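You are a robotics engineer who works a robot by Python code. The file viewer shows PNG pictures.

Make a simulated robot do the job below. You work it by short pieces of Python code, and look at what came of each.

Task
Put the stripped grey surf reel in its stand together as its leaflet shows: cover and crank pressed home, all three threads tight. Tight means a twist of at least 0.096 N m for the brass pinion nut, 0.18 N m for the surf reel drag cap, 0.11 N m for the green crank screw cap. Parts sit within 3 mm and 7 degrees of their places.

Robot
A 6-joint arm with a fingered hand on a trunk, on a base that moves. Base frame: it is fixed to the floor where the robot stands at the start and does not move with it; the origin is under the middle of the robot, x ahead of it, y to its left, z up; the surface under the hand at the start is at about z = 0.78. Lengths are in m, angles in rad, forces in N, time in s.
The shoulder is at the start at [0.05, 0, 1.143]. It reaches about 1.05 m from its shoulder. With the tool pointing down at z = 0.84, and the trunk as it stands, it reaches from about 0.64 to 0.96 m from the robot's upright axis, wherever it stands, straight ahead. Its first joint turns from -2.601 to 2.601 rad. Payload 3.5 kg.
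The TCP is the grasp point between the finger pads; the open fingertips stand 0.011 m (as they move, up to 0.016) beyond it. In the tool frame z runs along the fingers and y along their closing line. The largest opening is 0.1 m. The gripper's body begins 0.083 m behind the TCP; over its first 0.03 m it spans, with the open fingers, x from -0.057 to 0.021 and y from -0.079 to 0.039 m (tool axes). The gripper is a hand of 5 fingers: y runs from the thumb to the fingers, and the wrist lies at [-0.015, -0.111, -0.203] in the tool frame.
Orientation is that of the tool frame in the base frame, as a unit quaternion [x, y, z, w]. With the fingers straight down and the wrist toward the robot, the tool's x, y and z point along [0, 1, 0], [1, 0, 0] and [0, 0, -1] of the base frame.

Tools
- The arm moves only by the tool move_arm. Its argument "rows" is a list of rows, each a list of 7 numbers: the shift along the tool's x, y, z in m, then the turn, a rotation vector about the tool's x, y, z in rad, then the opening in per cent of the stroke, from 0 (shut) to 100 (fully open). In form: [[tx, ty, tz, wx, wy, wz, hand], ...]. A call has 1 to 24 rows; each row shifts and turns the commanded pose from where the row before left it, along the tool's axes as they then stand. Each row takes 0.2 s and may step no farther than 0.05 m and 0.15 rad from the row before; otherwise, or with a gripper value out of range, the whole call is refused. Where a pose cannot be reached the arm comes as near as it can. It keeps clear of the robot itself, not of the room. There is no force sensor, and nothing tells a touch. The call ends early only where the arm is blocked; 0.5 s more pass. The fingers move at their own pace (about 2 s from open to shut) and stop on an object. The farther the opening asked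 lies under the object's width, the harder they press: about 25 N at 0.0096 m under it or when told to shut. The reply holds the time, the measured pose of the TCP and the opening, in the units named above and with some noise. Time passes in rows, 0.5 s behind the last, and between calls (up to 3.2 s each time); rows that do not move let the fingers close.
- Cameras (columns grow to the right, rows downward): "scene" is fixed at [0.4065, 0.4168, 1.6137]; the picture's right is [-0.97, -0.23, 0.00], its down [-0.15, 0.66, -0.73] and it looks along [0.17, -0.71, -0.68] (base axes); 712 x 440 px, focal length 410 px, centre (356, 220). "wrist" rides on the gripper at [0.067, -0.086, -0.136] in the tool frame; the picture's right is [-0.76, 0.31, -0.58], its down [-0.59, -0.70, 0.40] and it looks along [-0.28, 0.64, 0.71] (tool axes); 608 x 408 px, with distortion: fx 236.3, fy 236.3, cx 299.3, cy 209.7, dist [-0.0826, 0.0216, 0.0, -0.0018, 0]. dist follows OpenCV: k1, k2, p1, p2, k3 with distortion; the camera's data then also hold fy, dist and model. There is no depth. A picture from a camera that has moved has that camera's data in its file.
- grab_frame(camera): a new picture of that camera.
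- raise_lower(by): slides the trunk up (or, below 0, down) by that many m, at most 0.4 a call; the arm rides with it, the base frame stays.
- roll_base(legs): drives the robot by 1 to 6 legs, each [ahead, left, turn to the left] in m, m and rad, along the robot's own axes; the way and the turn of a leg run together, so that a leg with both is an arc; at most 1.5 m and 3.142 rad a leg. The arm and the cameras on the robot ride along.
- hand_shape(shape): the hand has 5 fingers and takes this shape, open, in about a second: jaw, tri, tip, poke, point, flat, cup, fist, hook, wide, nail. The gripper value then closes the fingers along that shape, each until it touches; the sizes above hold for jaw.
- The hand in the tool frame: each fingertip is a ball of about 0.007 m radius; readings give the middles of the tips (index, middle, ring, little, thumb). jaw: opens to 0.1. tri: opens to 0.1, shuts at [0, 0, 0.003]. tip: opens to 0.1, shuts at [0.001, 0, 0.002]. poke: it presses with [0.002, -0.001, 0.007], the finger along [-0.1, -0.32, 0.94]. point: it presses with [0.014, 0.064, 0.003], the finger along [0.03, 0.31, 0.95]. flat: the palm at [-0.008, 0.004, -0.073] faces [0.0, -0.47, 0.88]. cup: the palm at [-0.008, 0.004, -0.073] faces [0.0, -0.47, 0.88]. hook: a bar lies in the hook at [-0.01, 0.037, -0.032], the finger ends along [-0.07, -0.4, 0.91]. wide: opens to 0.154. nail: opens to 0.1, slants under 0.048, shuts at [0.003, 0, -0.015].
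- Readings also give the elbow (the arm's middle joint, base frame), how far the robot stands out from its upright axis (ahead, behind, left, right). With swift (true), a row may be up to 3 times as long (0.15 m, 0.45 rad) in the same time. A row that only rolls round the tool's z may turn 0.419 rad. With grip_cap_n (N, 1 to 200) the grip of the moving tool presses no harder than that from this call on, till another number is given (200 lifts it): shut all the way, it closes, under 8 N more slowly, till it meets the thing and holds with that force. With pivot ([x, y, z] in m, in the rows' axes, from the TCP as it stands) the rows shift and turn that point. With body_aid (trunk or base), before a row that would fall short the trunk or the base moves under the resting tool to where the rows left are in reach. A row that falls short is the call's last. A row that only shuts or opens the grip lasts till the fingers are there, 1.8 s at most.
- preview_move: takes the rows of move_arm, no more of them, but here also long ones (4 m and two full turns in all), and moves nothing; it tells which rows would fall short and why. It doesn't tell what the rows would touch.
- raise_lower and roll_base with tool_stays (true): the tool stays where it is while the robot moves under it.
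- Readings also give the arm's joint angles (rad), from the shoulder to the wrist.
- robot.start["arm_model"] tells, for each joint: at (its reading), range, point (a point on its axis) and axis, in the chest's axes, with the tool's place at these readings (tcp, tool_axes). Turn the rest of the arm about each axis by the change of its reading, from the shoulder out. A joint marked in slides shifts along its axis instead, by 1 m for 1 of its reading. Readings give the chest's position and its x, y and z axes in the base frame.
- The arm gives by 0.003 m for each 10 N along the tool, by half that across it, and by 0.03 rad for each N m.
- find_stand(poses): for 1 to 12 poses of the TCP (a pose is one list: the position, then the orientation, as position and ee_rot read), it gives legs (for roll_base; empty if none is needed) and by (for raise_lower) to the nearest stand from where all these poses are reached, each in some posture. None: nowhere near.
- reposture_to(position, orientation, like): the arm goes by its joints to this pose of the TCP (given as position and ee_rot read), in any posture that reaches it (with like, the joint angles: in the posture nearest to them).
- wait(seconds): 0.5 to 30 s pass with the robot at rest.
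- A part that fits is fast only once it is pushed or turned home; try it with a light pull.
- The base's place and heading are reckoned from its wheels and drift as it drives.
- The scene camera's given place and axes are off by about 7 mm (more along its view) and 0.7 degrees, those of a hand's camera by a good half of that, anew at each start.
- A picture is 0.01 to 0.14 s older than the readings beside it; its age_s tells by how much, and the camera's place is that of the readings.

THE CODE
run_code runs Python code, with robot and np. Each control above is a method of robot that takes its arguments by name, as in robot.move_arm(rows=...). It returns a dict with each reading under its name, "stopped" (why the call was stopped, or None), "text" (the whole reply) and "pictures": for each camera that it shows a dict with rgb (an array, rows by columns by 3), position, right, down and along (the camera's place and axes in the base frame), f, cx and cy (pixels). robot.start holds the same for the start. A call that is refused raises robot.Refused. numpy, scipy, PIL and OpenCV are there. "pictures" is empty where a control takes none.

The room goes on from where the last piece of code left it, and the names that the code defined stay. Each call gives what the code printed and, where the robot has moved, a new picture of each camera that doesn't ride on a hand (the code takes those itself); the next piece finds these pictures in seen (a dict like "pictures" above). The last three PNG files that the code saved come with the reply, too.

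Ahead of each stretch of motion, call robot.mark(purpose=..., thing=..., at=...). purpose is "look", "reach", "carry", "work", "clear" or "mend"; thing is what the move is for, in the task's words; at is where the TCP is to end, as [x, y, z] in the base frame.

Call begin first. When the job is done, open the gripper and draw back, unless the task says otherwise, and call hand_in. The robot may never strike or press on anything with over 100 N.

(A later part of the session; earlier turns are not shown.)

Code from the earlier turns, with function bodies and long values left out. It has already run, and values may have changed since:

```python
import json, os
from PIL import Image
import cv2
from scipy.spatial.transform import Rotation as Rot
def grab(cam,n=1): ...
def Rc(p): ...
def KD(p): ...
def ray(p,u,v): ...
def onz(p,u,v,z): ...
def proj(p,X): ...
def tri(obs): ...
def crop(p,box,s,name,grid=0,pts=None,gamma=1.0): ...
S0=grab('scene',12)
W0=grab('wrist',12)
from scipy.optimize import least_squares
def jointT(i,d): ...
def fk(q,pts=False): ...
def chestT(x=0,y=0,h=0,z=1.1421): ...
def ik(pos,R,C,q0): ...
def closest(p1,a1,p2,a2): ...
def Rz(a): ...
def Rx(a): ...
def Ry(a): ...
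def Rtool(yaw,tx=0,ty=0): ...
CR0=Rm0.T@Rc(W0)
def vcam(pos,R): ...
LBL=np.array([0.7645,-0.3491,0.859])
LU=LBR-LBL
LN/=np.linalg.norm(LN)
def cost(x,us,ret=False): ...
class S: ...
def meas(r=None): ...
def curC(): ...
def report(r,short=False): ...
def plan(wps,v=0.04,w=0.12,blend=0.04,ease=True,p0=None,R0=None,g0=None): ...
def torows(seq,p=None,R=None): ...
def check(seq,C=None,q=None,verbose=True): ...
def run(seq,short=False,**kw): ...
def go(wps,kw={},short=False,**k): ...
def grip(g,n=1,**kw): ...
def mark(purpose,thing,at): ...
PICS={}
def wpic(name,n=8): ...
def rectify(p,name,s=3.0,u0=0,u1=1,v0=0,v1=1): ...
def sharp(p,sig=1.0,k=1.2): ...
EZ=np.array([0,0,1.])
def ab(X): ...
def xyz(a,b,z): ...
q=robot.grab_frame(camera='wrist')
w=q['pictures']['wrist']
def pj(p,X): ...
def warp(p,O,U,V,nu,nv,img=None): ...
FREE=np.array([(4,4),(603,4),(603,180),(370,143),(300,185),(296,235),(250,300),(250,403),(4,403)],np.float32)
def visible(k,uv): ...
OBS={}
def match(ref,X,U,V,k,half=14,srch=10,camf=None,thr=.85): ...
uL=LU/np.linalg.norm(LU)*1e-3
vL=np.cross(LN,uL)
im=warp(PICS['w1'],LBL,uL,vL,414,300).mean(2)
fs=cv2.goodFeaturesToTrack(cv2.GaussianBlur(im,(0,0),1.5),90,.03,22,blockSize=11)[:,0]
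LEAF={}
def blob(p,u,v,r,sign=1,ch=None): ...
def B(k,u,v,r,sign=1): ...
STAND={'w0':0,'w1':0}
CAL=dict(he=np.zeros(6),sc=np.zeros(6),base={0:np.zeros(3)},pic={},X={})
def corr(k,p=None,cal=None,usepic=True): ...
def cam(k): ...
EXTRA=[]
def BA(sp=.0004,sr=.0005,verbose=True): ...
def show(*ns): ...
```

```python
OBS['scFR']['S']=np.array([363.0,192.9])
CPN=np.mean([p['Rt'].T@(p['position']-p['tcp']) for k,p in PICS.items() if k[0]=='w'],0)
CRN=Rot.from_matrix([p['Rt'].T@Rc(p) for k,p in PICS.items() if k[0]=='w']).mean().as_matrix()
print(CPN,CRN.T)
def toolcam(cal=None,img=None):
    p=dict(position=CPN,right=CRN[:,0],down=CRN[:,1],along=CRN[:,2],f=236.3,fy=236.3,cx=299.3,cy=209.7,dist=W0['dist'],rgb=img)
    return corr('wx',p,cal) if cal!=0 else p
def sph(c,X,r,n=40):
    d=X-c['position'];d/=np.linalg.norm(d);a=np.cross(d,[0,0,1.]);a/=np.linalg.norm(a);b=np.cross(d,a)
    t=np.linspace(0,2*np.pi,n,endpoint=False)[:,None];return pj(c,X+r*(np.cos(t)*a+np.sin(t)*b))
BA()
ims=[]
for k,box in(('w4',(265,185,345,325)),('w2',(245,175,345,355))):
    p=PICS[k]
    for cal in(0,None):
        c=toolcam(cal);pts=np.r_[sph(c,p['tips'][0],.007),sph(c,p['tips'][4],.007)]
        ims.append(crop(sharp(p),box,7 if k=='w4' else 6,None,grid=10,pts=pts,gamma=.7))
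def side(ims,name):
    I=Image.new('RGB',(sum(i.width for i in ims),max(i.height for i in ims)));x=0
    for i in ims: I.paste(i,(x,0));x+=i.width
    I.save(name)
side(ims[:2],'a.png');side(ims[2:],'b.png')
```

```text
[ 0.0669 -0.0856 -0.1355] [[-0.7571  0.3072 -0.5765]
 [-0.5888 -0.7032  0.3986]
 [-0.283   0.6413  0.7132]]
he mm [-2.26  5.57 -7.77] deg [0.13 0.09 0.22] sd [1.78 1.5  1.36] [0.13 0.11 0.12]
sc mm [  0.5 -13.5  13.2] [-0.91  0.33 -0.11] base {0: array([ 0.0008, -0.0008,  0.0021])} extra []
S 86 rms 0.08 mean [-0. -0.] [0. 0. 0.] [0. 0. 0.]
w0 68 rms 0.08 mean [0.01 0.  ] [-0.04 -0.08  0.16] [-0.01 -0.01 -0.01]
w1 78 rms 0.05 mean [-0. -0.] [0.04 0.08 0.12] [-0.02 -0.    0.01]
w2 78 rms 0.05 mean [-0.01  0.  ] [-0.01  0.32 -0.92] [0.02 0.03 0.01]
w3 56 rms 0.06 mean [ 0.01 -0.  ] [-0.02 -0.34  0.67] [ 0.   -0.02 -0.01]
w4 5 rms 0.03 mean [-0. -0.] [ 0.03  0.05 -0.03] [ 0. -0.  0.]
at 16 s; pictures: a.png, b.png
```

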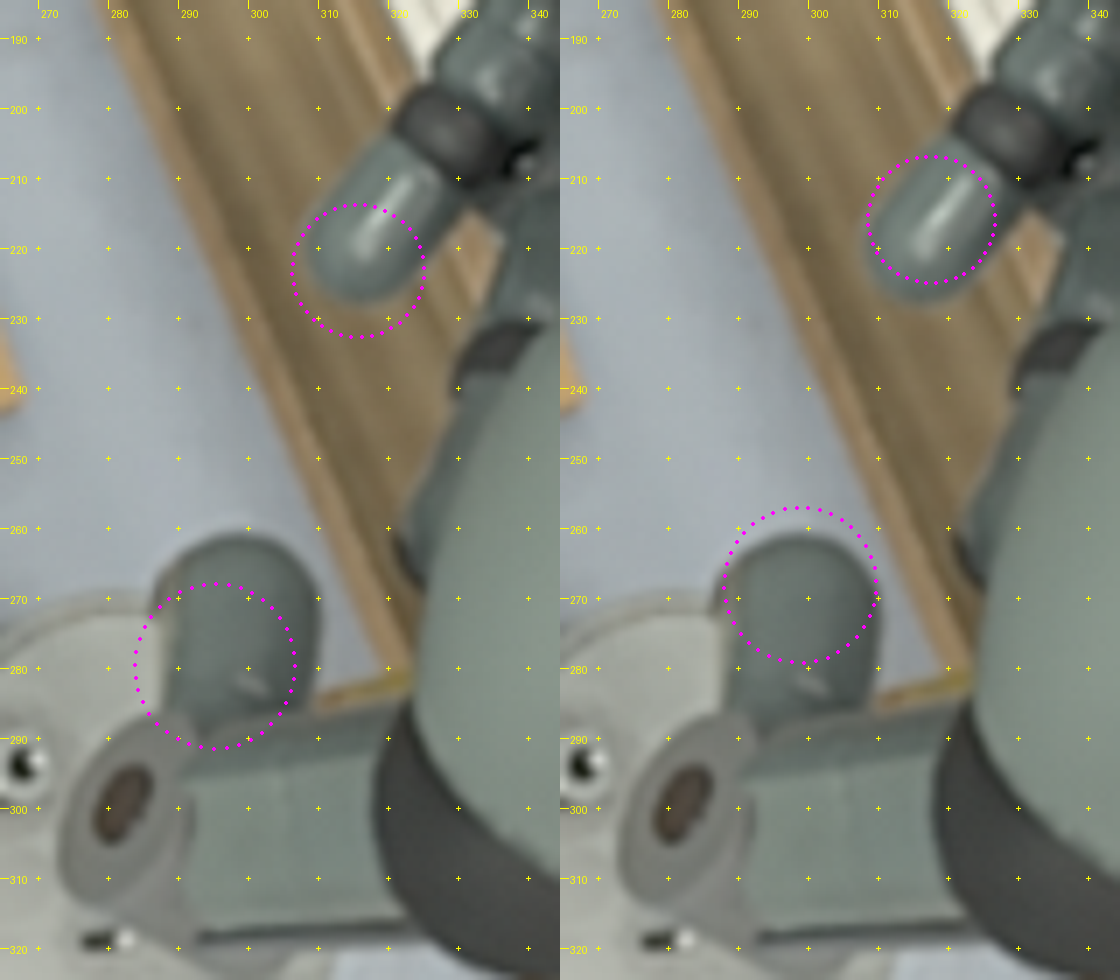

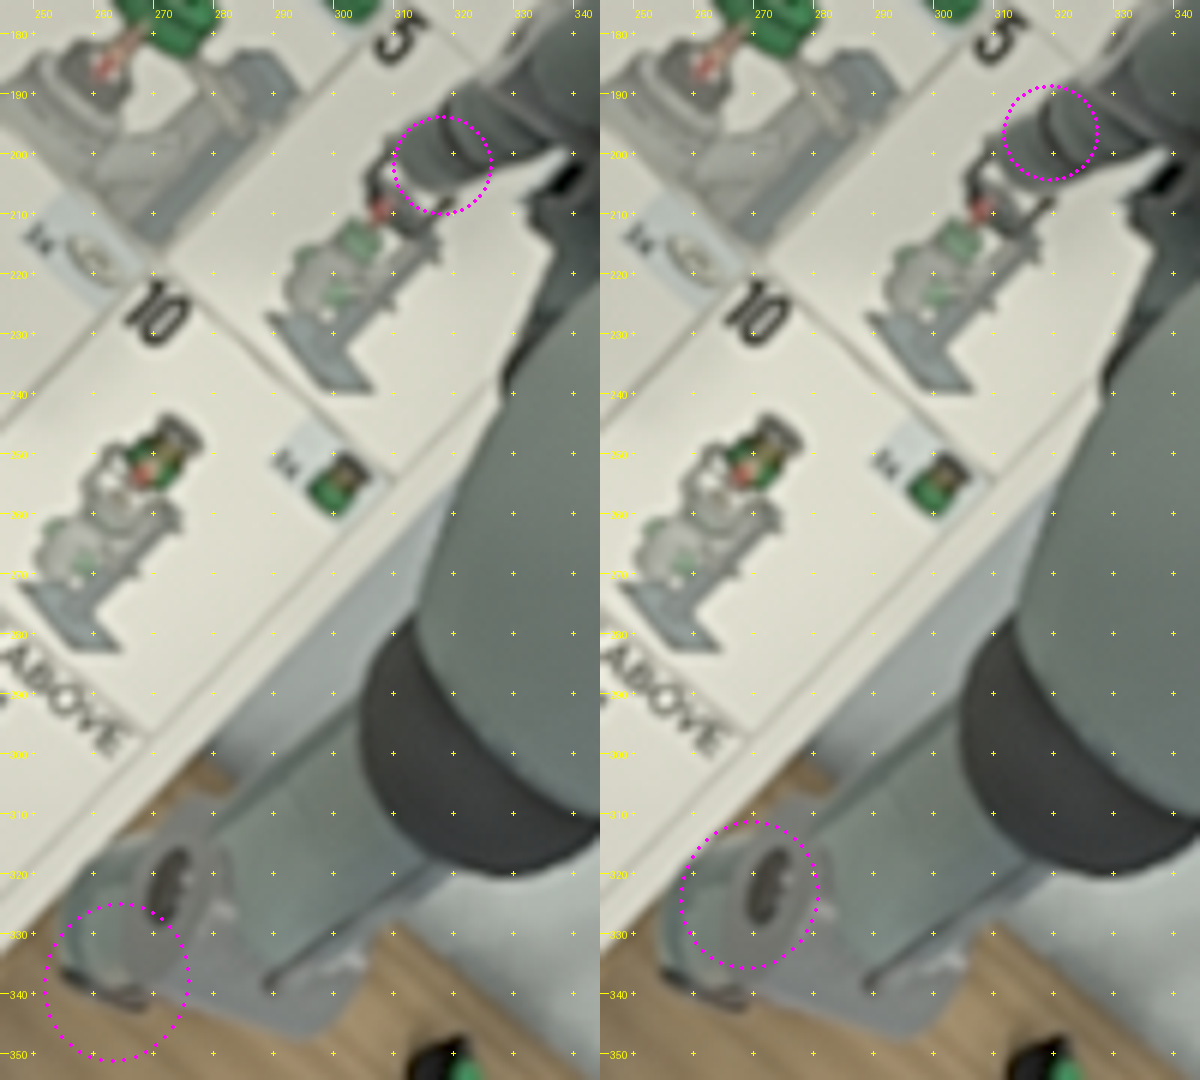

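```python
TIPO=[(np.array([.0024,.0235,-.0138]),(316.2,219.3)),(np.array([.0025,-.0240,-.0143]),(298.3,272.8)),(PICS['w2']['tips'][0],(318,198.5)),(PICS['w2']['tips'][4],(267,329))]
def ftips(c):
    tc=toolcam(c);return np.concatenate([(pj(tc,X)[0]-uv)/1.2 for X,uv in TIPO])
EXTRA[:]=[ftips]
BA(.0007,.0015);show()
crop(sharp(S0),(255,265,320,335),12,'a.png',grid=10)
c=cam('S')
for nm,u,v,z in[('boatcentre',287.5,294,.845),('posttop',274,278.5,.885)]: print(nm,onz(c,u,v,z))
print(tri([(c,289.7,303.5),(cam('w4'),267.5,293.5)]),tri([(c,293.7,280.7),(cam('w4'),306.7,332.7)]))
```

```text
he mm [-1.66  3.36 -5.1 ] deg [0.14 0.23 0.08] sd [0.61 0.81 1.34] [0.19 0.16 0.13]
sc mm [-3.6 -9.6 15.7] [-0.66  0.36 -0.09] base {0: array([ 0.0007, -0.0007,  0.0016])} extra [ 0.3 -0.5 -0.6 -0.1  0.5  0.5  0.1  0.1]
S 86 rms 0.07 mean [-0. -0.] [0. 0. 0.] [0. 0. 0.]
w0 68 rms 0.08 mean [0. 0.] [-0.14 -0.08  0.3 ] [-0.05 -0.02 -0.03]
w1 78 rms 0.05 mean [-0. -0.] [ 0.14  0.08 -0.13] [-0.04  0.01  0.03]
w2 78 rms 0.04 mean [-0.  0.] [ 0.12  0.09 -1.15] [0.03 0.07 0.03]
w3 56 rms 0.05 mean [0. 0.] [-0.15 -0.05  1.02] [ 0.02 -0.08 -0.03]
w4 5 rms 0.02 mean [-0.  0.] [ 0.01  0.02 -0.02] [0. 0. 0.]
scFR [ 0.6092 -0.5675  0.7868] ab [ 0.7284 -0.4032] sd [1.7 1.3 2.1] {'w3': (-0.1, 0.1), 'w2': (0.0, 0.0), 'S': (-0.5, -0.2), 'w0': (-0.1, -0.2), 'w1': (0.1, 0.1)}
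scFL [ 0.6288 -0.4899  0.7868] ab [ 0.7286 -0.3233] sd [1.7 1.4 2.1] {'w3': (0.0, -0.0), 'S': (0.0, 0.0)}
scBL [ 0.6953 -0.507   0.7878] ab [ 0.7973 -0.3237] sd [1.9 1.4 2.1] {'w3': (-0.1, 0.2), 'S': (-0.4, -0.2)}
scBR [ 0.6785 -0.5841  0.7822] ab [ 0.7997 -0.4026] sd [2.  1.4 3. ] {'w3': (0.1, -0.2), 'w2': (0.0, 0.1), 'w1': (-0.1, -0.0)}
shafttop [ 0.5466 -0.5107  1.028 ] ab [ 0.6539 -0.3633] sd [1.  1.  1.5] {'w3': (-0.0, 0.0), 'S': (-0.2, -0.1), 'w0': (-0.1, 0.1)}
housing [ 0.5458 -0.5102  0.9273] ab [ 0.653 -0.363] sd [1.2 1.1 1.8] {'w3': (0.1, -0.0), 'S': (0.1, -0.0), 'w0': (-0.2, 0.0)}
gear [0.6059 0.0662 0.7919] ab [0.5719 0.2108] sd [1.5 1.4 3.4] {'w4': (0.0, -0.0), 'S': (0.1, 0.0)}
washerL [0.5974 0.0229 0.7901] ab [0.5741 0.1667] sd [1.5 1.2 3.7] {'w4': (0.0, -0.0), 'S': (0.0, 0.0)}
washerS [0.6781 0.0511 0.7895] ab [0.6456 0.2137] sd [1.9 1.4 3.5] {'w4': (-0.1, 0.0), 'S': (-0.1, -0.1)}
nut [0.6416 0.0024 0.7962] ab [0.6219 0.1575] sd [1.7 1.1 3.9] {'w4': (-0.0, 0.0), 'S': (-0.0, -0.0)}
bearing [ 0.7029 -0.0031  0.7949] ab [0.6828 0.1671] sd [2.2 1.1 3.8] {'w4': (0.0, -0.0), 'S': (0.0, 0.0)}
star [ 0.3804 -0.6031  0.7973] ab [ 0.515  -0.4931] sd [1.4 1.5 2.6] {'w0': (0.1, -0.1), 'S': (0.2, 0.1)}
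cover [ 0.6212 -0.7778  0.7978] ab [ 0.7909 -0.6044] sd [1.9 1.7 2.5] {'w0': (0.4, 0.5), 'S': (0.3, -0.0), 'w1': (-0.1, -0.2), 'w2': (-0.1, -0.1)}
boatcentre [ 0.6857 -0.1097  0.845 ]
posttop [ 0.715  -0.1161  0.885 ]
(array([ 0.6703, -0.0814,  0.8541]), [array([-0.41, -0.41]), array([-1.19,  0.35])]) (array([ 0.681 , -0.1413,  0.857 ]), [array([-0.19, -0.39]), array([-0.93, -0.  ])])
at 16 s; pictures: a.png
```

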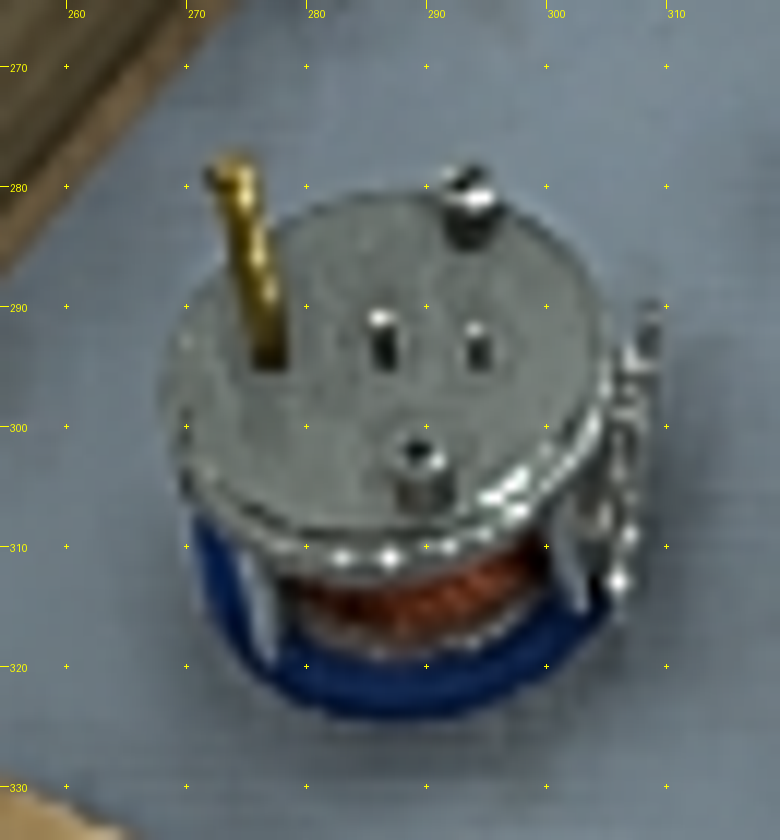

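```python
PN=np.array([.0025,0,-.0143])
Rb=Rtool(25,0,7); print('up in tool',Rb.T@EZ)
Xb=np.array([.703,-.003,.787+.007])
mark('reach','bearing',Xb-Rb@PN)
go([(Xb+[-.005,-.008,.075]-Rb@PN,Rb),(Xb+[0,0,.03]-Rb@PN,Rb)],v=.03)
p=wpic('w5',10)
crop(p,(0,0,608,408),2,'a.png')
crop(sharp(p),(150,180,350,340),6,'b.png',grid=10)
print(S.last['fingertips'])
```

```text
up in tool [ 0.1219  0.     -0.9925]
t 17.9 pos [ 0.7034 -0.0025  0.8099] err mm [0.1 1.2 0.4] rot err deg [-0.04  0.1   0.05] w 0.0318 stop None
   q [-0.286, 1.388, 0.0, 0.253, 0.271, -0.775, -0.246] chest [-0.1234, -0.2873, 1.1423]
[[0.0023, 0.0234, -0.0136], [-0.0093, -0.0121, -0.0323], [-0.0233, -0.016, -0.0408], [-0.0344, -0.0161, -0.0482], [0.003, -0.0243, -0.0146]]
at 18 s; pictures: scene, a.png, b.png
```

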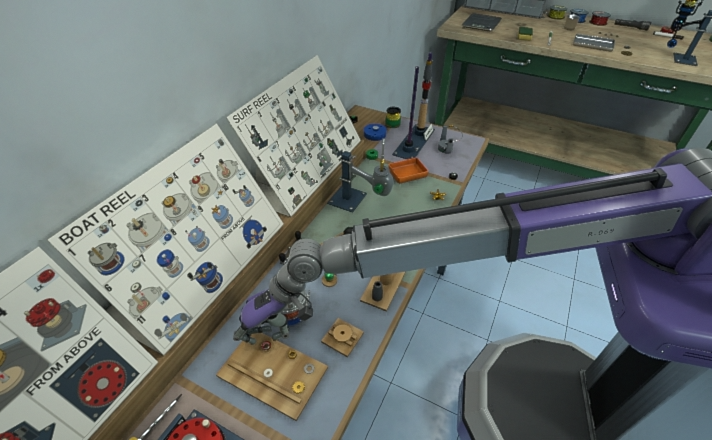

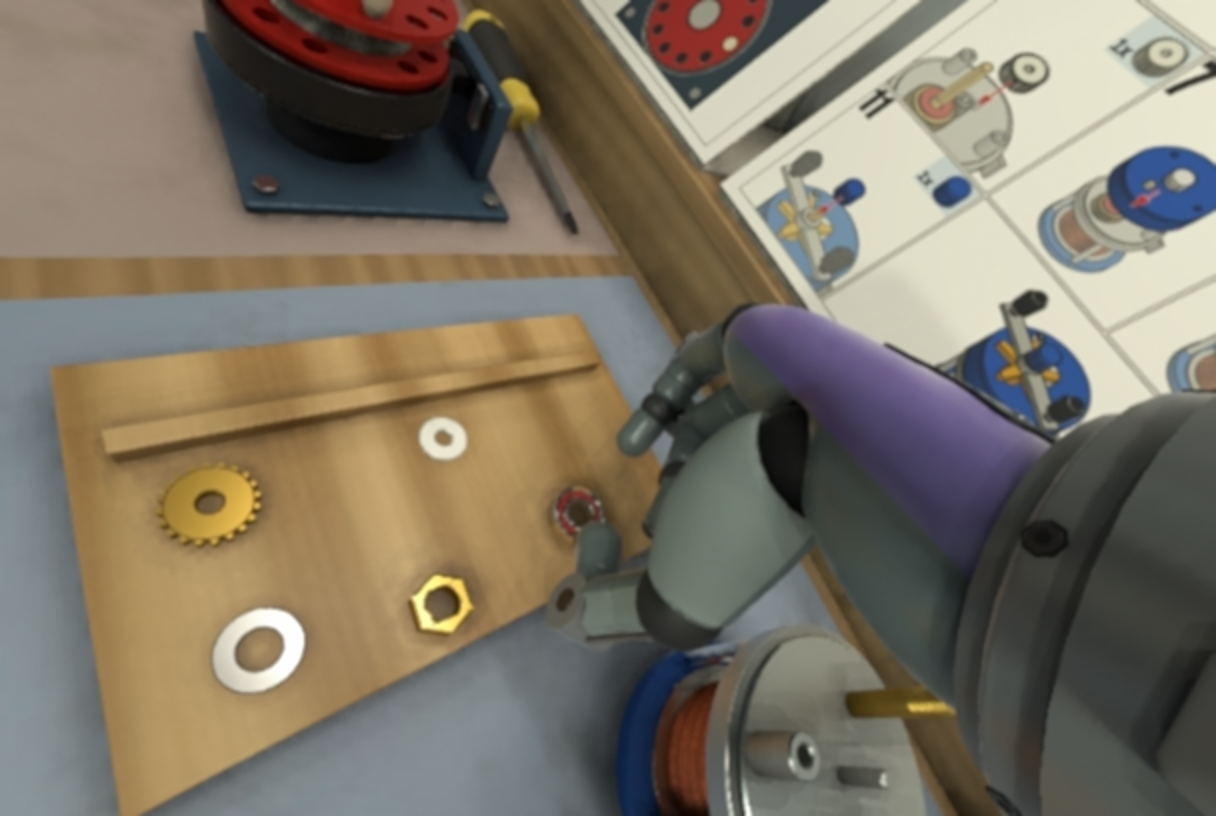

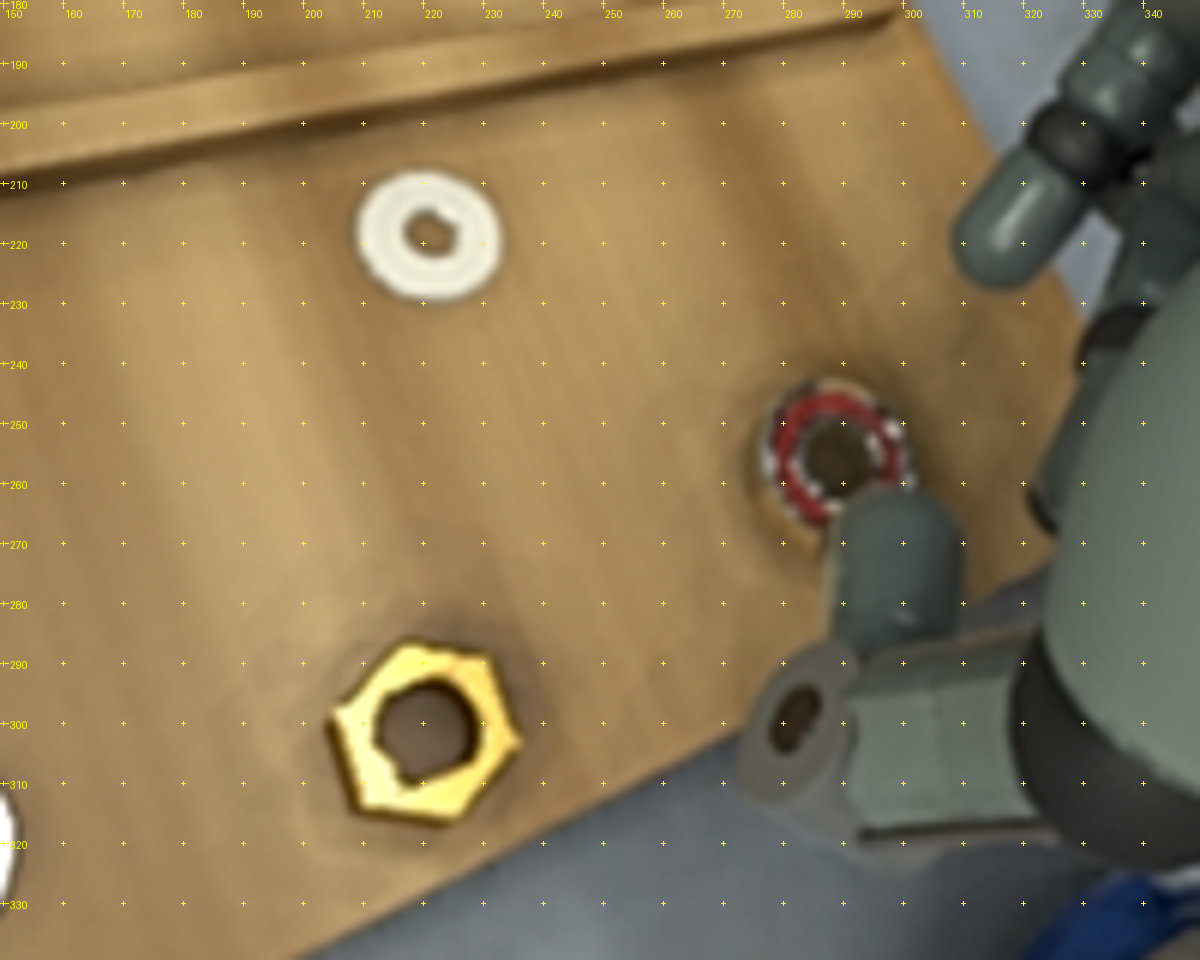

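```python
def samp(img,uv): 
    uv=np.asarray(uv,np.float32);return cv2.remap(img.astype(np.float32),uv[...,0],uv[...,1],cv2.INTER_CUBIC)
def circfit(c,X,r,sign,ch=None,dr=.0015,ang=(0,360),n=72,N=EZ,fixr=False):
    # edge of a circle lying in the plane through X; sign=+1: value rises outward
    g=c['rgb'].mean(2) if ch is None else ch(c['rgb']);X=np.array(X,float)
    e1=np.array([1.,0,0]) if abs(N[0])<.9 else np.array([0,1.,0]);e1=e1-N*(e1@N);e1/=np.linalg.norm(e1);e2=np.cross(N,e1)
    t=np.radians(np.linspace(*ang,n,endpoint=False));D=np.cos(t)[:,None]*e1+np.sin(t)[:,None]*e2
    for it in range(3):
        rs=r+np.linspace(-dr,dr,41);P=X+rs[None,:,None]*D[:,None,:]
        v=samp(g,pj(c,P.reshape(-1,3)).reshape(n,41,2));gr=cv2.GaussianBlur(np.gradient(v,axis=1),(9,1),2)*sign
        i=gr.argmax(1);ok=(i>1)&(i<39);w=np.clip(gr.max(1),0,np.median(gr.max(1)))*ok;m=rs[i]-r
        A=np.c_[np.cos(t),np.sin(t),np.ones(n)*(0 if fixr else 1)];ww=w.copy()
        for j in range(5):
            s=np.linalg.lstsq(A*np.sqrt(ww)[:,None],m*np.sqrt(ww),rcond=None)[0];e=m-A@s;ww=w/(1+(e/.0002)**2)
        X=X+s[0]*e1+s[1]*e2;r+=s[2];dr=max(dr*.7,.0008)
    return X,r,np.median(np.abs(e[ok]))
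def circ(c,X,r,N=EZ,n=36):
    e1=np.cross(N,[.3,.9,.1]);e1/=np.linalg.norm(e1);e2=np.cross(N,e1);t=np.linspace(0,2*np.pi,n,endpoint=False)[:,None]
    return pj(c,X+r*(np.cos(t)*e1+np.sin(t)*e2))
red=lambda im: im[...,0]-im[...,1]
blue=lambda im: im[...,2]
green=lambda im: im[...,1]-(im[...,0]+im[...,2])/2
LP=np.array([CAL['X'][n] for n in LEAF]);LC=LP.mean(0);LN2=np.linalg.svd(LP-LC)[2][2];LN2*=np.sign(LN2[2]);print(LN2,np.degrees(np.arctan2(-LN2[1],-LN2[0])),np.degrees(np.arcsin(LN2[2])),np.abs((LP-LC)@LN2).max())
uL=np.cross(EZ,LN2);uL/=np.linalg.norm(uL);uL*=1e-3;vL=np.cross(LN2,uL)
O=LC-650*uL-170*vL
im=warp(cam('w4'),O,uL*1,vL*1,480,320).mean(2)
for n,(u,v) in enumerate(cv2.goodFeaturesToTrack(cv2.GaussianBlur(im,(0,0),1.5),90,.02,16,blockSize=9)[:,0]):
    X=O+u*uL+v*vL;o={'w4':pj(cam('w4'),X)[0]}
    for k in['w5','S']:
        m=match('w4',X,uL,vL,k,half=12,srch=14,thr=.88)
        if m is not None:o[k]=m
    if len(o)>1 and v>25: OBS['M%d'%n]=o
print({k:sum(k in o for n,o in OBS.items() if n[0]=='M') for k in PICS})
for k in('w4','w5'):
    c=cam(k)
    for nm,r,sg,ch in[('washerL',.011,-1,blue),('washerS',.009,-1,blue),('gear',.003,1,None),('nut',.005,1,None),('bearing',.0082,-1,red)]:
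        X0=CAL['X'][nm]
        if k=='w5': X0=onz(c,*dict(washerL=(129,325),washerS=(221,218.7),gear=(104.5,251),nut=(220.3,301.3),bearing=(289,255.7))[nm],X0[2])
        X,rr,e=circfit(c,X0,r,sg,ch);print(k,nm,X,round(rr*2e3,2),round(e*1e3,2));OBS[nm][k]=pj(c,X)[0]
BA(.0007,.0015);show()
```

```text
[-0.8391  0.2116  0.5011] -14.153259776391154 30.07010033360199 0.0006722055810900052
{'w0': 0, 'w1': 0, 'w2': 0, 'w3': 0, 'w4': 41, 'S': 41, 'w5': 13}
w4 washerL [0.5975 0.0228 0.7901] 21.24 0.17
w4 washerS [0.6778 0.0509 0.7895] 17.98 0.31
w4 gear [0.6058 0.0658 0.7919] 7.05 0.15
w4 nut [0.6414 0.0023 0.7962] 10.47 0.21
w4 bearing [ 0.7027 -0.0031  0.7949] 19.44 0.21
w5 washerL [0.5971 0.024  0.7901] 20.9 0.07
w5 washerS [0.6775 0.0525 0.7895] 17.83 0.19
w5 gear [0.6055 0.067  0.7919] 7.42 0.08
w5 nut [0.6409 0.0037 0.7962] 10.96 0.24
w5 bearing [ 0.7023 -0.0017  0.7949] 18.54 0.19
he mm [-1.45  3.61 -5.19] deg [0.22 0.16 0.1 ] sd [0.55 0.73 1.32] [0.16 0.13 0.12]
sc mm [-1.  -9.9 14. ] [-0.71  0.23 -0.08] base {0: array([ 0.0006, -0.0009,  0.0017])} extra [ 0.3 -0.5 -0.6 -0.2  0.6  0.5  0.1 -0. ]
S 127 rms 0.06 mean [-0. -0.] [0. 0. 0.] [0. 0. 0.]
w0 68 rms 0.08 mean [0. 0.] [-0.3  -0.17  0.32] [-0.06 -0.03 -0.03]
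w1 78 rms 0.05 mean [-0. -0.] [ 0.3   0.17 -0.19] [-0.03  0.    0.02]
w2 78 rms 0.04 mean [-0.  0.] [ 0.15  0.07 -1.2 ] [0.04 0.06 0.03]
w3 56 rms 0.05 mean [0. 0.] [-0.24  0.02  1.03] [ 0.02 -0.07 -0.02]
w4 46 rms 0.05 mean [ 0. -0.] [0.   0.41 0.11] [0.02 0.04 0.03]
w5 18 rms 0.04 mean [0. 0.] [ 0.07 -0.44 -0.07] [-0.01 -0.02 -0.02]
scFR [ 0.6094 -0.567   0.7862] ab [ 0.7285 -0.4028] sd [1.4 1.2 1.7] {'w3': (-0.1, 0.1), 'w2': (0.0, 0.0), 'S': (-0.5, -0.2), 'w0': (-0.1, -0.2), 'w1': (0.1, 0.1)}
scFL [ 0.6289 -0.4894  0.7863] ab [ 0.7286 -0.3227] sd [1.4 1.3 1.8] {'w3': (0.0, -0.0), 'S': (0.1, 0.0)}
scBL [ 0.6956 -0.5064  0.7874] ab [ 0.7974 -0.3231] sd [1.5 1.3 1.9] {'w3': (-0.1, 0.2), 'S': (-0.4, -0.2)}
scBR [ 0.6788 -0.5836  0.7816] ab [ 0.7999 -0.4021] sd [1.7 1.3 2.8] {'w3': (0.1, -0.2), 'w2': (0.0, 0.1), 'w1': (-0.1, -0.0)}
shafttop [ 0.5465 -0.5106  1.0278] ab [ 0.6538 -0.3632] sd [0.9 0.9 1.4] {'w3': (-0.0, 0.0), 'S': (-0.2, -0.2), 'w0': (-0.1, 0.1)}
housing [ 0.5458 -0.51    0.927 ] ab [ 0.6529 -0.3628] sd [1.  1.  1.6] {'w3': (0.1, -0.1), 'S': (0.0, -0.1), 'w0': (-0.2, 0.0)}
gear [0.6056 0.0669 0.7909] ab [0.5714 0.2114] sd [1.1 0.9 1.8] {'w4': (-0.0, 0.0), 'S': (-0.0, -0.0), 'w5': (0.0, -0.0)}
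washerL [0.5972 0.0236 0.7893] ab [0.5738 0.1674] sd [1.  0.8 1.9] {'w4': (-0.0, 0.1), 'S': (-0.1, -0.0), 'w5': (-0.0, -0.0)}
washerS [0.6778 0.0521 0.789 ] ab [0.645  0.2145] sd [1.2 0.8 1.9] {'w4': (-0.0, -0.2), 'S': (-0.1, -0.1), 'w5': (-0.0, 0.1)}
nut [0.6412 0.0031 0.7955] ab [0.6214 0.1582] sd [1.1 0.7 2.1] {'w4': (-0.1, 0.0), 'S': (0.0, 0.0), 'w5': (0.0, -0.0)}
bearing [ 0.7028 -0.0022  0.7943] ab [0.6824 0.1679] sd [1.3 0.8 2. ] {'w4': (0.1, -0.0), 'S': (0.1, 0.0), 'w5': (-0.0, 0.0)}
star [ 0.3803 -0.603   0.7965] ab [ 0.5149 -0.4931] sd [1.2 1.4 2.1] {'w0': (0.1, -0.1), 'S': (0.2, 0.1)}
cover [ 0.6218 -0.7777  0.7969] ab [ 0.7914 -0.6042] sd [1.6 1.6 2.2] {'w0': (0.4, 0.5), 'S': (0.3, 0.0), 'w1': (-0.1, -0.2), 'w2': (-0.1, -0.1)}
at 18 s; pictures: none, as the robot has not moved
```

```python
def camtcp(k,ba=True):
    c=corr(k,usepic=ba);tc=toolcam();R=Rc(c)@Rc(tc).T;return c['position']-R@tc['position'],R
def errs(*ks):
    for k in ks:
        p=PICS[k];a,Ra=camtcp(k,False);b,Rb_=camtcp(k)
        f=lambda R:np.degrees(Rot.from_matrix(R@p['cR'].T).as_rotvec()).round(2)
        print(k,'vs cmd: read',((p['tcp']-p['cp'])*1e3).round(1),f(p['Rt']),'cam',((a-p['cp'])*1e3).round(1),f(Ra),'BA',((b-p['cp'])*1e3).round(1),f(Rb_))
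errs('w3','w4','w5')
Xb=np.array([.7028,-.0027,.7933])
go([(Xb-Rb@PN,Rb)],v=.012)
print(S.last['fingertips'])
p=wpic('w6',8)
a=crop(sharp(p),(255,195,345,315),7,None,grid=10,gamma=.8)
errs('w6')
grip(0,1,grip_cap_n=6)
print(S.last['fingertips'])
p=wpic('w7',8)
b=crop(sharp(p),(255,195,345,315),7,None,grid=10,gamma=.8)
side([a,b],'a.png')
crop(sharp(grab('scene',8)),(220,290,320,380),10,'b.png',gamma=.8)
```

```text
w3 vs cmd: read [ 0.3 -0.   1.2] [-0.05  0.25 -0.22] cam [0.1 1.3 0.6] [-0.02  0.32 -0.18] BA [0.  1.3 1.7] [-0.    0.25 -0.2 ]
w4 vs cmd: read [-1.7  0.3  0.3] [-0.26  0.44  0.  ] cam [-1.3 -0.6  0. ] [-0.2   0.4  -0.11] BA [-1.4 -0.1  0. ] [-0.18  0.44 -0.08]
w5 vs cmd: read [0.1 1.2 0.4] [-0.04  0.1   0.05] cam [-0.3  1.2 -0.9] [-0.2   0.05  0.03] BA [-0.2  0.7 -0.9] [-0.21  0.03  0.01]
t 18.9 pos [ 0.7036 -0.0023  0.7808] err mm [0.5 1.1 2. ] rot err deg [-0.01 -0.06  0.04] w 0.0321 stop None
   q [-0.286, 1.351, 0.0, 0.258, 0.283, -0.735, -0.262] chest [-0.1237, -0.287, 1.1431]
[[0.0019, 0.0234, -0.014], [-0.0093, -0.0121, -0.0323], [-0.0233, -0.016, -0.0408], [-0.0344, -0.0161, -0.0482], [0.003, -0.0243, -0.0146]]
w6 vs cmd: read [0.5 1.1 2. ] [-0.01 -0.06  0.04] cam [-1.5  0.5  2.4] [-0.09 -0.24 -0.04] BA [-1.5  0.5  2.4] [-0.09 -0.24 -0.04]
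t 19.7 pos [ 0.7019 -0.0023  0.7803] err mm [-1.2  1.1  1.5] rot err deg [-0.11  0.01 -0.12] w 0.0245 stop None
[[0.0035, 0.0174, -0.015], [-0.0093, -0.0121, -0.0323], [-0.0233, -0.016, -0.0408], [-0.0344, -0.0161, -0.0482], [0.0021, -0.0194, -0.015]]
at 20 s; pictures: scene, a.png, b.png
```

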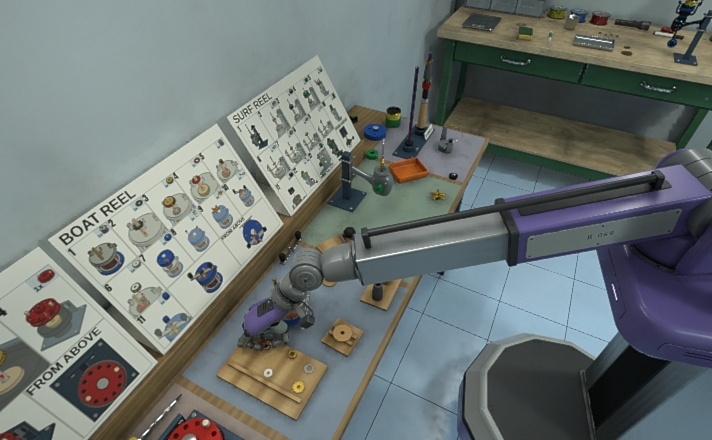

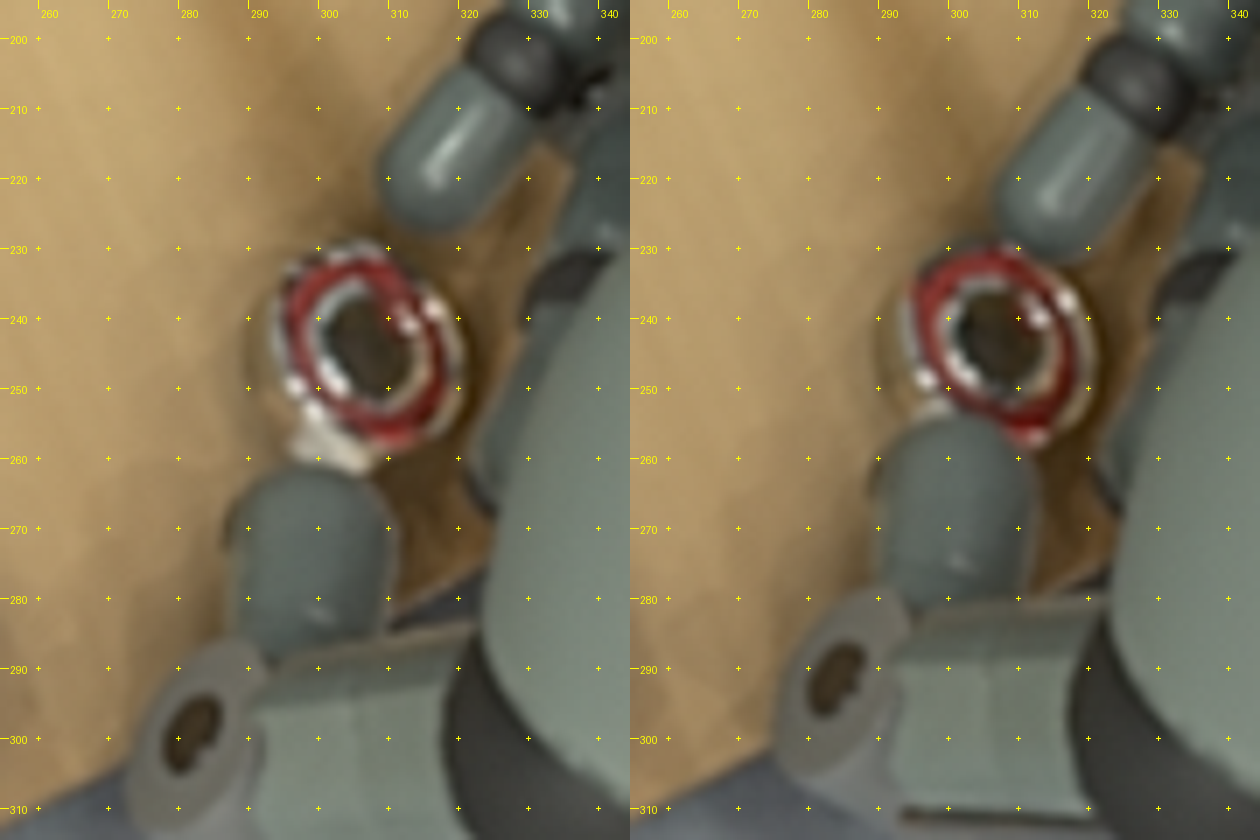

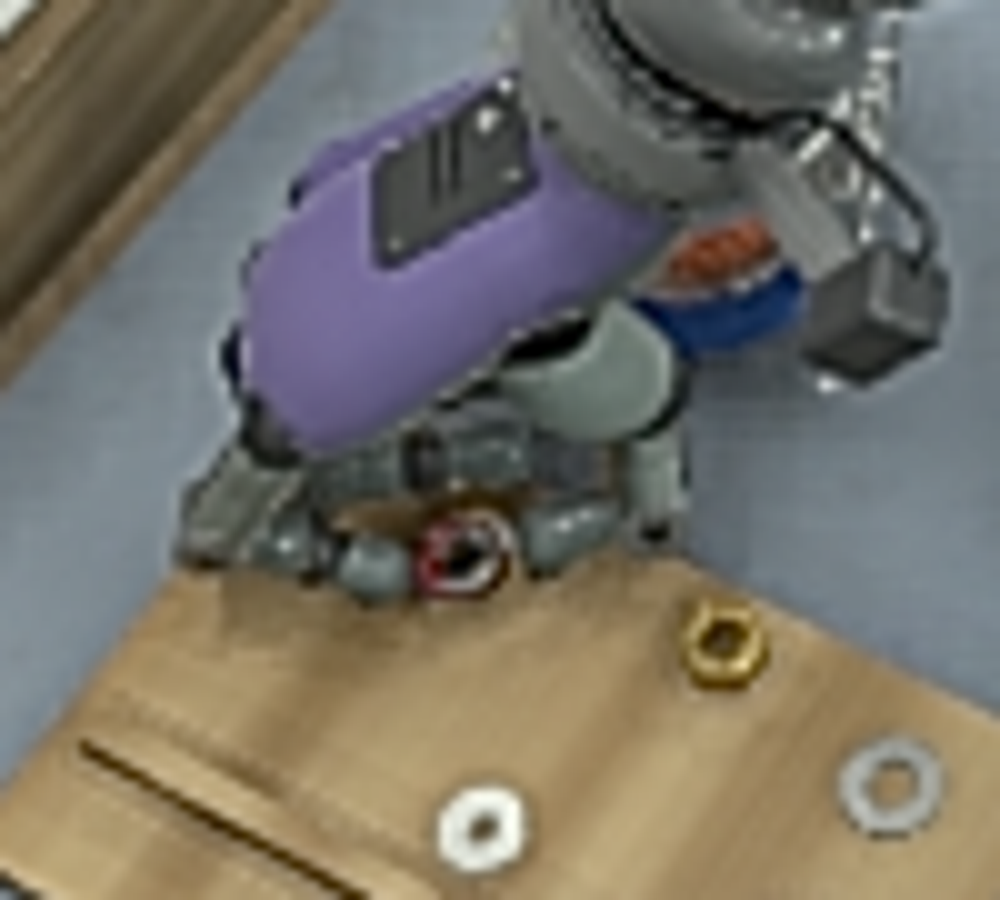

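```python
p=wpic('w7b',12)
a=crop(sharp(PICS['w6']),(280,210,335,280),11,None,grid=10,gamma=.8)
b=crop(sharp(p),(280,210,335,280),11,None,grid=10,gamma=.8)
side([a,b],'a.png')
print(json.load(open('now.json')).keys() if False else '')
def edgepts(c,uv,r,sign,ch,n=60,dr=4,axes=None):
    g=ch(c['rgb']);t=np.linspace(0,2*np.pi,n,endpoint=False);D=np.c_[np.cos(t),np.sin(t)]
    rs=r+np.linspace(-dr,dr,41);v=samp(g,np.array(uv)+rs[None,:,None]*D[:,None,:]);gr=cv2.GaussianBlur(np.gradient(v,axis=1),(7,1),1.5)*sign
    return np.array(uv)+rs[gr.argmax(1)][:,None]*D,gr.max(1)
def ridgepts(c,uv,r,ch,n=60,dr=4):
    g=ch(c['rgb']);t=np.linspace(0,2*np.pi,n,endpoint=False);D=np.c_[np.cos(t),np.sin(t)]
    rs=r+np.linspace(-dr,dr,41);v=cv2.GaussianBlur(samp(g,np.array(uv)+rs[None,:,None]*D[:,None,:]),(9,1),3)
    return np.array(uv)+rs[v.argmax(1)][:,None]*D,v.max(1)
def pose_circle(c,pts,X0,r,N0=EZ,fit='xyn',w=None):
    D=np.array([ray(c,u,v) for u,v in pts]);o=c['position'];w=np.ones(len(pts)) if w is None else w
    e1=np.cross([0,1.,0],N0);e1/=np.linalg.norm(e1);e2=np.cross(N0,e1)
    def un(x):
        X=X0+x[0]*e1+x[1]*e2+(x[2]*N0 if 'z' in fit else 0);N=N0+(x[3]*e1+x[4]*e2 if 'n' in fit else 0);return X,N/np.linalg.norm(N),r+(x[5] if 'r' in fit else 0)
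    def f(x):
        X,N,rr=un(x);P=o+D*(((X-o)@N)/(D@N))[:,None];return np.r_[(np.linalg.norm(P-X,axis=1)-rr)*1e3*w,x*1e-3]
    s=least_squares(f,np.zeros(6),loss='soft_l1',f_scale=.2,x_scale=[.001,.001,.001,.05,.05,.001]);return (*un(s.x),np.median(np.abs(s.fun[:-6])))
chroma=lambda im:(im[...,0]-im[...,1])/(im.sum(2)+60)
for k in('w6','w7b'):
    c=cam(k);pts,v=ridgepts(c,(307,243.7),10,chroma);ok=v>.5*np.median(v)
    X,N,r,e=pose_circle(c,pts[ok],np.array([.7028,-.0022,.7943]),.0075,fit='xynr');tp,Rt=camtcp(k)
    print(k,X,N,r,e,'tool',Rt.T@(X-tp),Rt.T@N)
```

```text
w6 [ 0.701  -0.0025  0.7943] [ 0.0374 -0.0069  0.9993] 0.008363640610427877 0.09736794327228418 tool [ 0.0021 -0.0003 -0.0129] [ 0.0967  0.0342 -0.9947]
w7b [ 0.7012 -0.0031  0.7943] [ 0.0074 -0.0411  0.9991] 0.008290529602269267 0.11753277065430084 tool [ 0.0027  0.     -0.0135] [ 0.0816 -0.0135 -0.9966]
at 20 s; pictures: a.png
```

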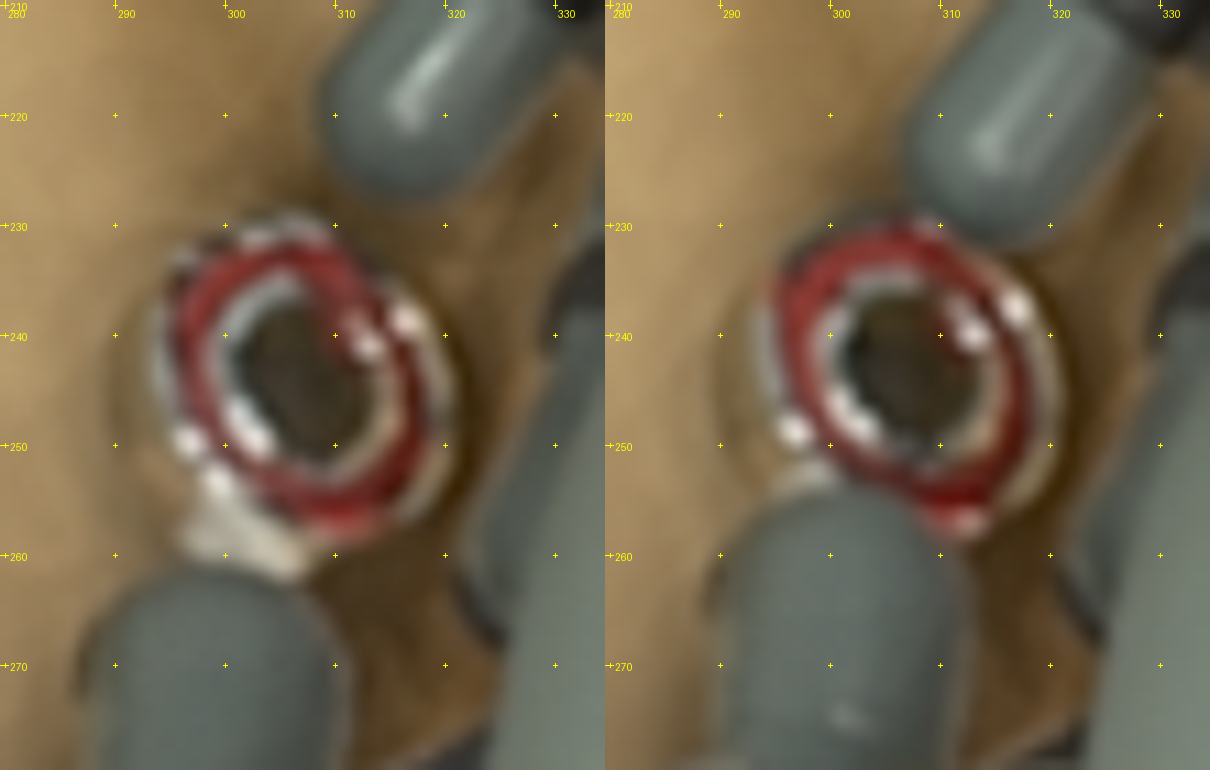

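```python
mark('carry','bearing',[.5465,-.5106,1.03])
go([(S.p+[0,0,.032],)],v=.008,ease=False)
print(S.last['fingertips'])
p=wpic('w8',12)
a=crop(sharp(PICS['w7b']),(280,210,335,280),11,None,grid=10,gamma=.8)
b=crop(sharp(p),(280,210,335,280),11,None,grid=10,gamma=.8)
side([a,b],'a.png');errs('w8')
```

```text
t 21.0 pos [ 0.7009 -0.003   0.8097] err mm [-2.2  0.4 -1.1] rot err deg [-0.27  0.39 -0.09] w 0.0175 stop None
   q [-0.286, 1.391, 0.0, 0.253, 0.267, -0.784, -0.243] chest [-0.1246, -0.2868, 1.1428]
[[0.003, 0.0162, -0.0151], [-0.0081, -0.0148, -0.0412], [-0.0226, -0.0179, -0.0491], [-0.032, -0.017, -0.0575], [0.0017, -0.0174, -0.015]]
w8 vs cmd: read [-2.2  0.4 -1.1] [-0.27  0.39 -0.09] cam [-1.7  0.2 -0.3] [-0.24  0.33  0.01] BA [-1.7  0.2 -0.3] [-0.24  0.33  0.01]
at 21 s; pictures: scene, a.png
```

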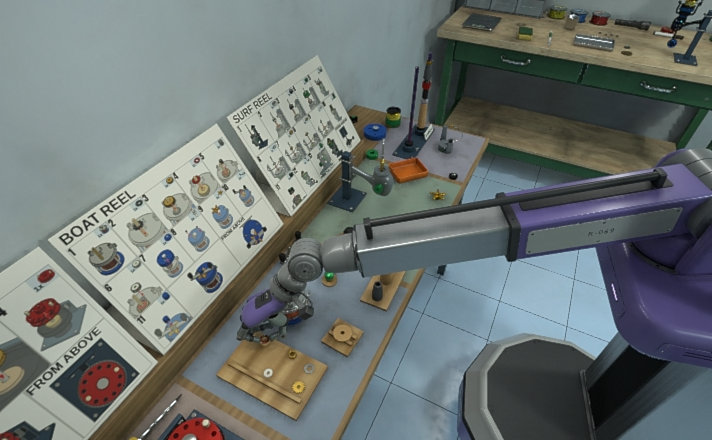

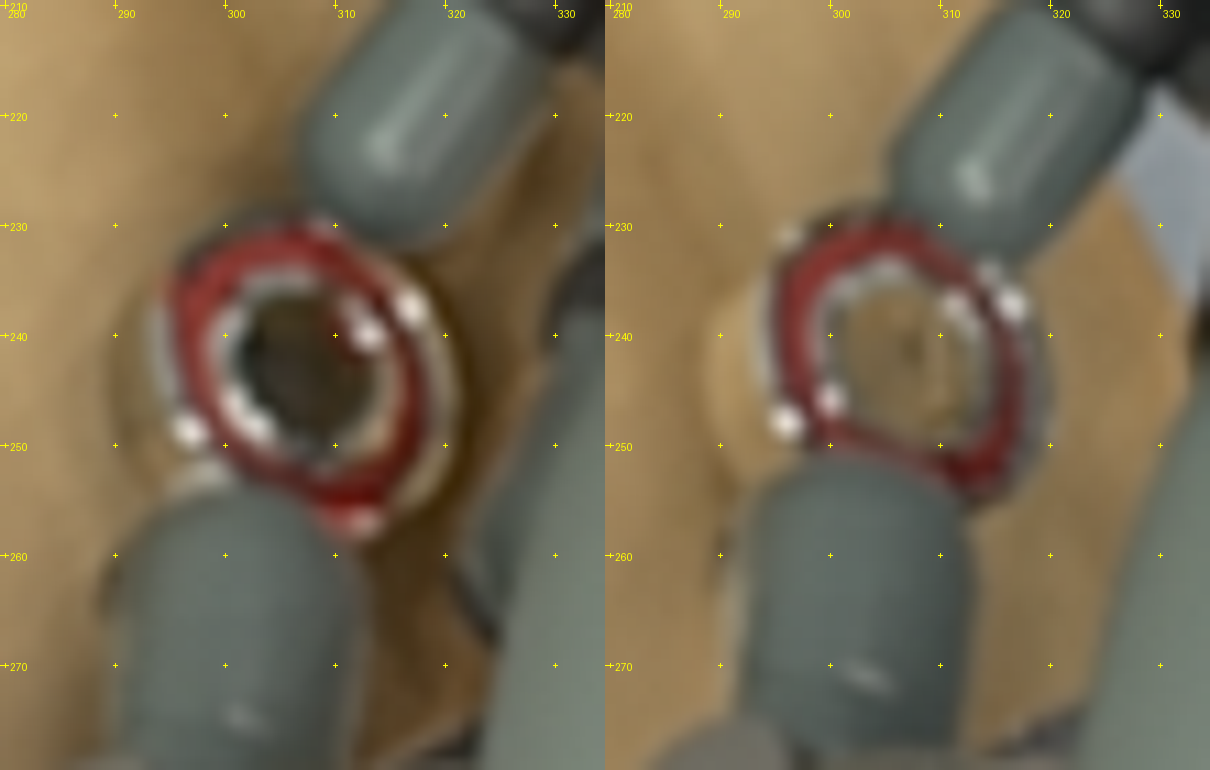

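```python
def tcam(k): return toolcam(img=PICS[k]['rgb'])
c=tcam('w8');pts,v=ridgepts(c,(306.5,241.5),10,chroma);ok=(v>.6*np.median(v))&(pts[:,1]<249)|((pts[:,0]>311)&(v>.6*np.median(v)))
UP=Rb.T@EZ
for z in(-.0135,-.0145,-.0155):
    print(pose_circle(c,pts[ok],np.array([.0027,0,z]),.0083,N0=UP,fit='xynr'),pose_circle(c,pts[ok],np.array([.0027,0,z]),.0083,N0=UP,fit='xyr'))
PB=np.array([.0027,-.0003,-.0147])
SH=CAL['X']['shafttop'].copy();Rw=Rtool(-14,0,7)
go([(S.p+[-.01,0,.13],Rb),(SH+xyz(0,.10,.06)-Rw@PB,Rtool(-8,0,7)),(SH+[0,0,.055]-Rw@PB,Rw),(SH+[0,0,.02]-Rw@PB,Rw,None,.015)],blend=.05)
p=wpic('w9',12);errs('w9')
crop(p,(0,0,608,408),2,'a.png')
crop(sharp(p),(200,200,340,330),8,'b.png',grid=10,gamma=.8)
PICS['S9']=grab('scene',16)
crop(sharp(PICS['S9']),(350,100,410,180),13,'c.png',grid=10,gamma=.8)
```

```text
(array([ 0.0033,  0.0003, -0.0134]), array([ 0.1147, -0.0149, -0.9933]), np.float64(0.008069936843169293), np.float64(0.08885228232207582)) (array([ 0.0033,  0.0004, -0.0134]), array([ 0.1219,  0.    , -0.9925]), np.float64(0.008085285848708905), np.float64(0.09066251645918448))
(array([ 0.0038, -0.0004, -0.0144]), array([ 0.1147, -0.0149, -0.9933]), np.float64(0.008008463727502198), np.float64(0.08816647450823369)) (array([ 0.0038, -0.0003, -0.0144]), array([ 0.1219,  0.    , -0.9925]), np.float64(0.008023725248462336), np.float64(0.08998370822553559))
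(array([ 0.0043, -0.0011, -0.0153]), array([ 0.1147, -0.0149, -0.9933]), np.float64(0.007946990048523797), np.float64(0.08767495515218243)) (array([ 0.0043, -0.001 , -0.0153]), array([ 0.1219,  0.    , -0.9925]), np.float64(0.007962164261502076), np.float64(0.08930444324455056))
t 26.1 pos [ 0.5465 -0.5117  1.0325] err mm [-0.1 -0.2 -0.4] rot err deg [-0.09  0.36  0.26] w 0.0143 stop None
   q [0.435, 1.733, 0.0, 0.084, 0.234, -1.124, -0.19] chest [-0.1246, -0.289, 1.1428]
w9 vs cmd: read [-0.1 -0.2 -0.4] [-0.09  0.36  0.26] cam [ 0.8 -1.2 -0.5] [-0.1   0.23  0.19] BA [ 0.8 -1.2 -0.5] [-0.1   0.23  0.19]
at 26 s; pictures: scene, a.png, b.png, c.png
```

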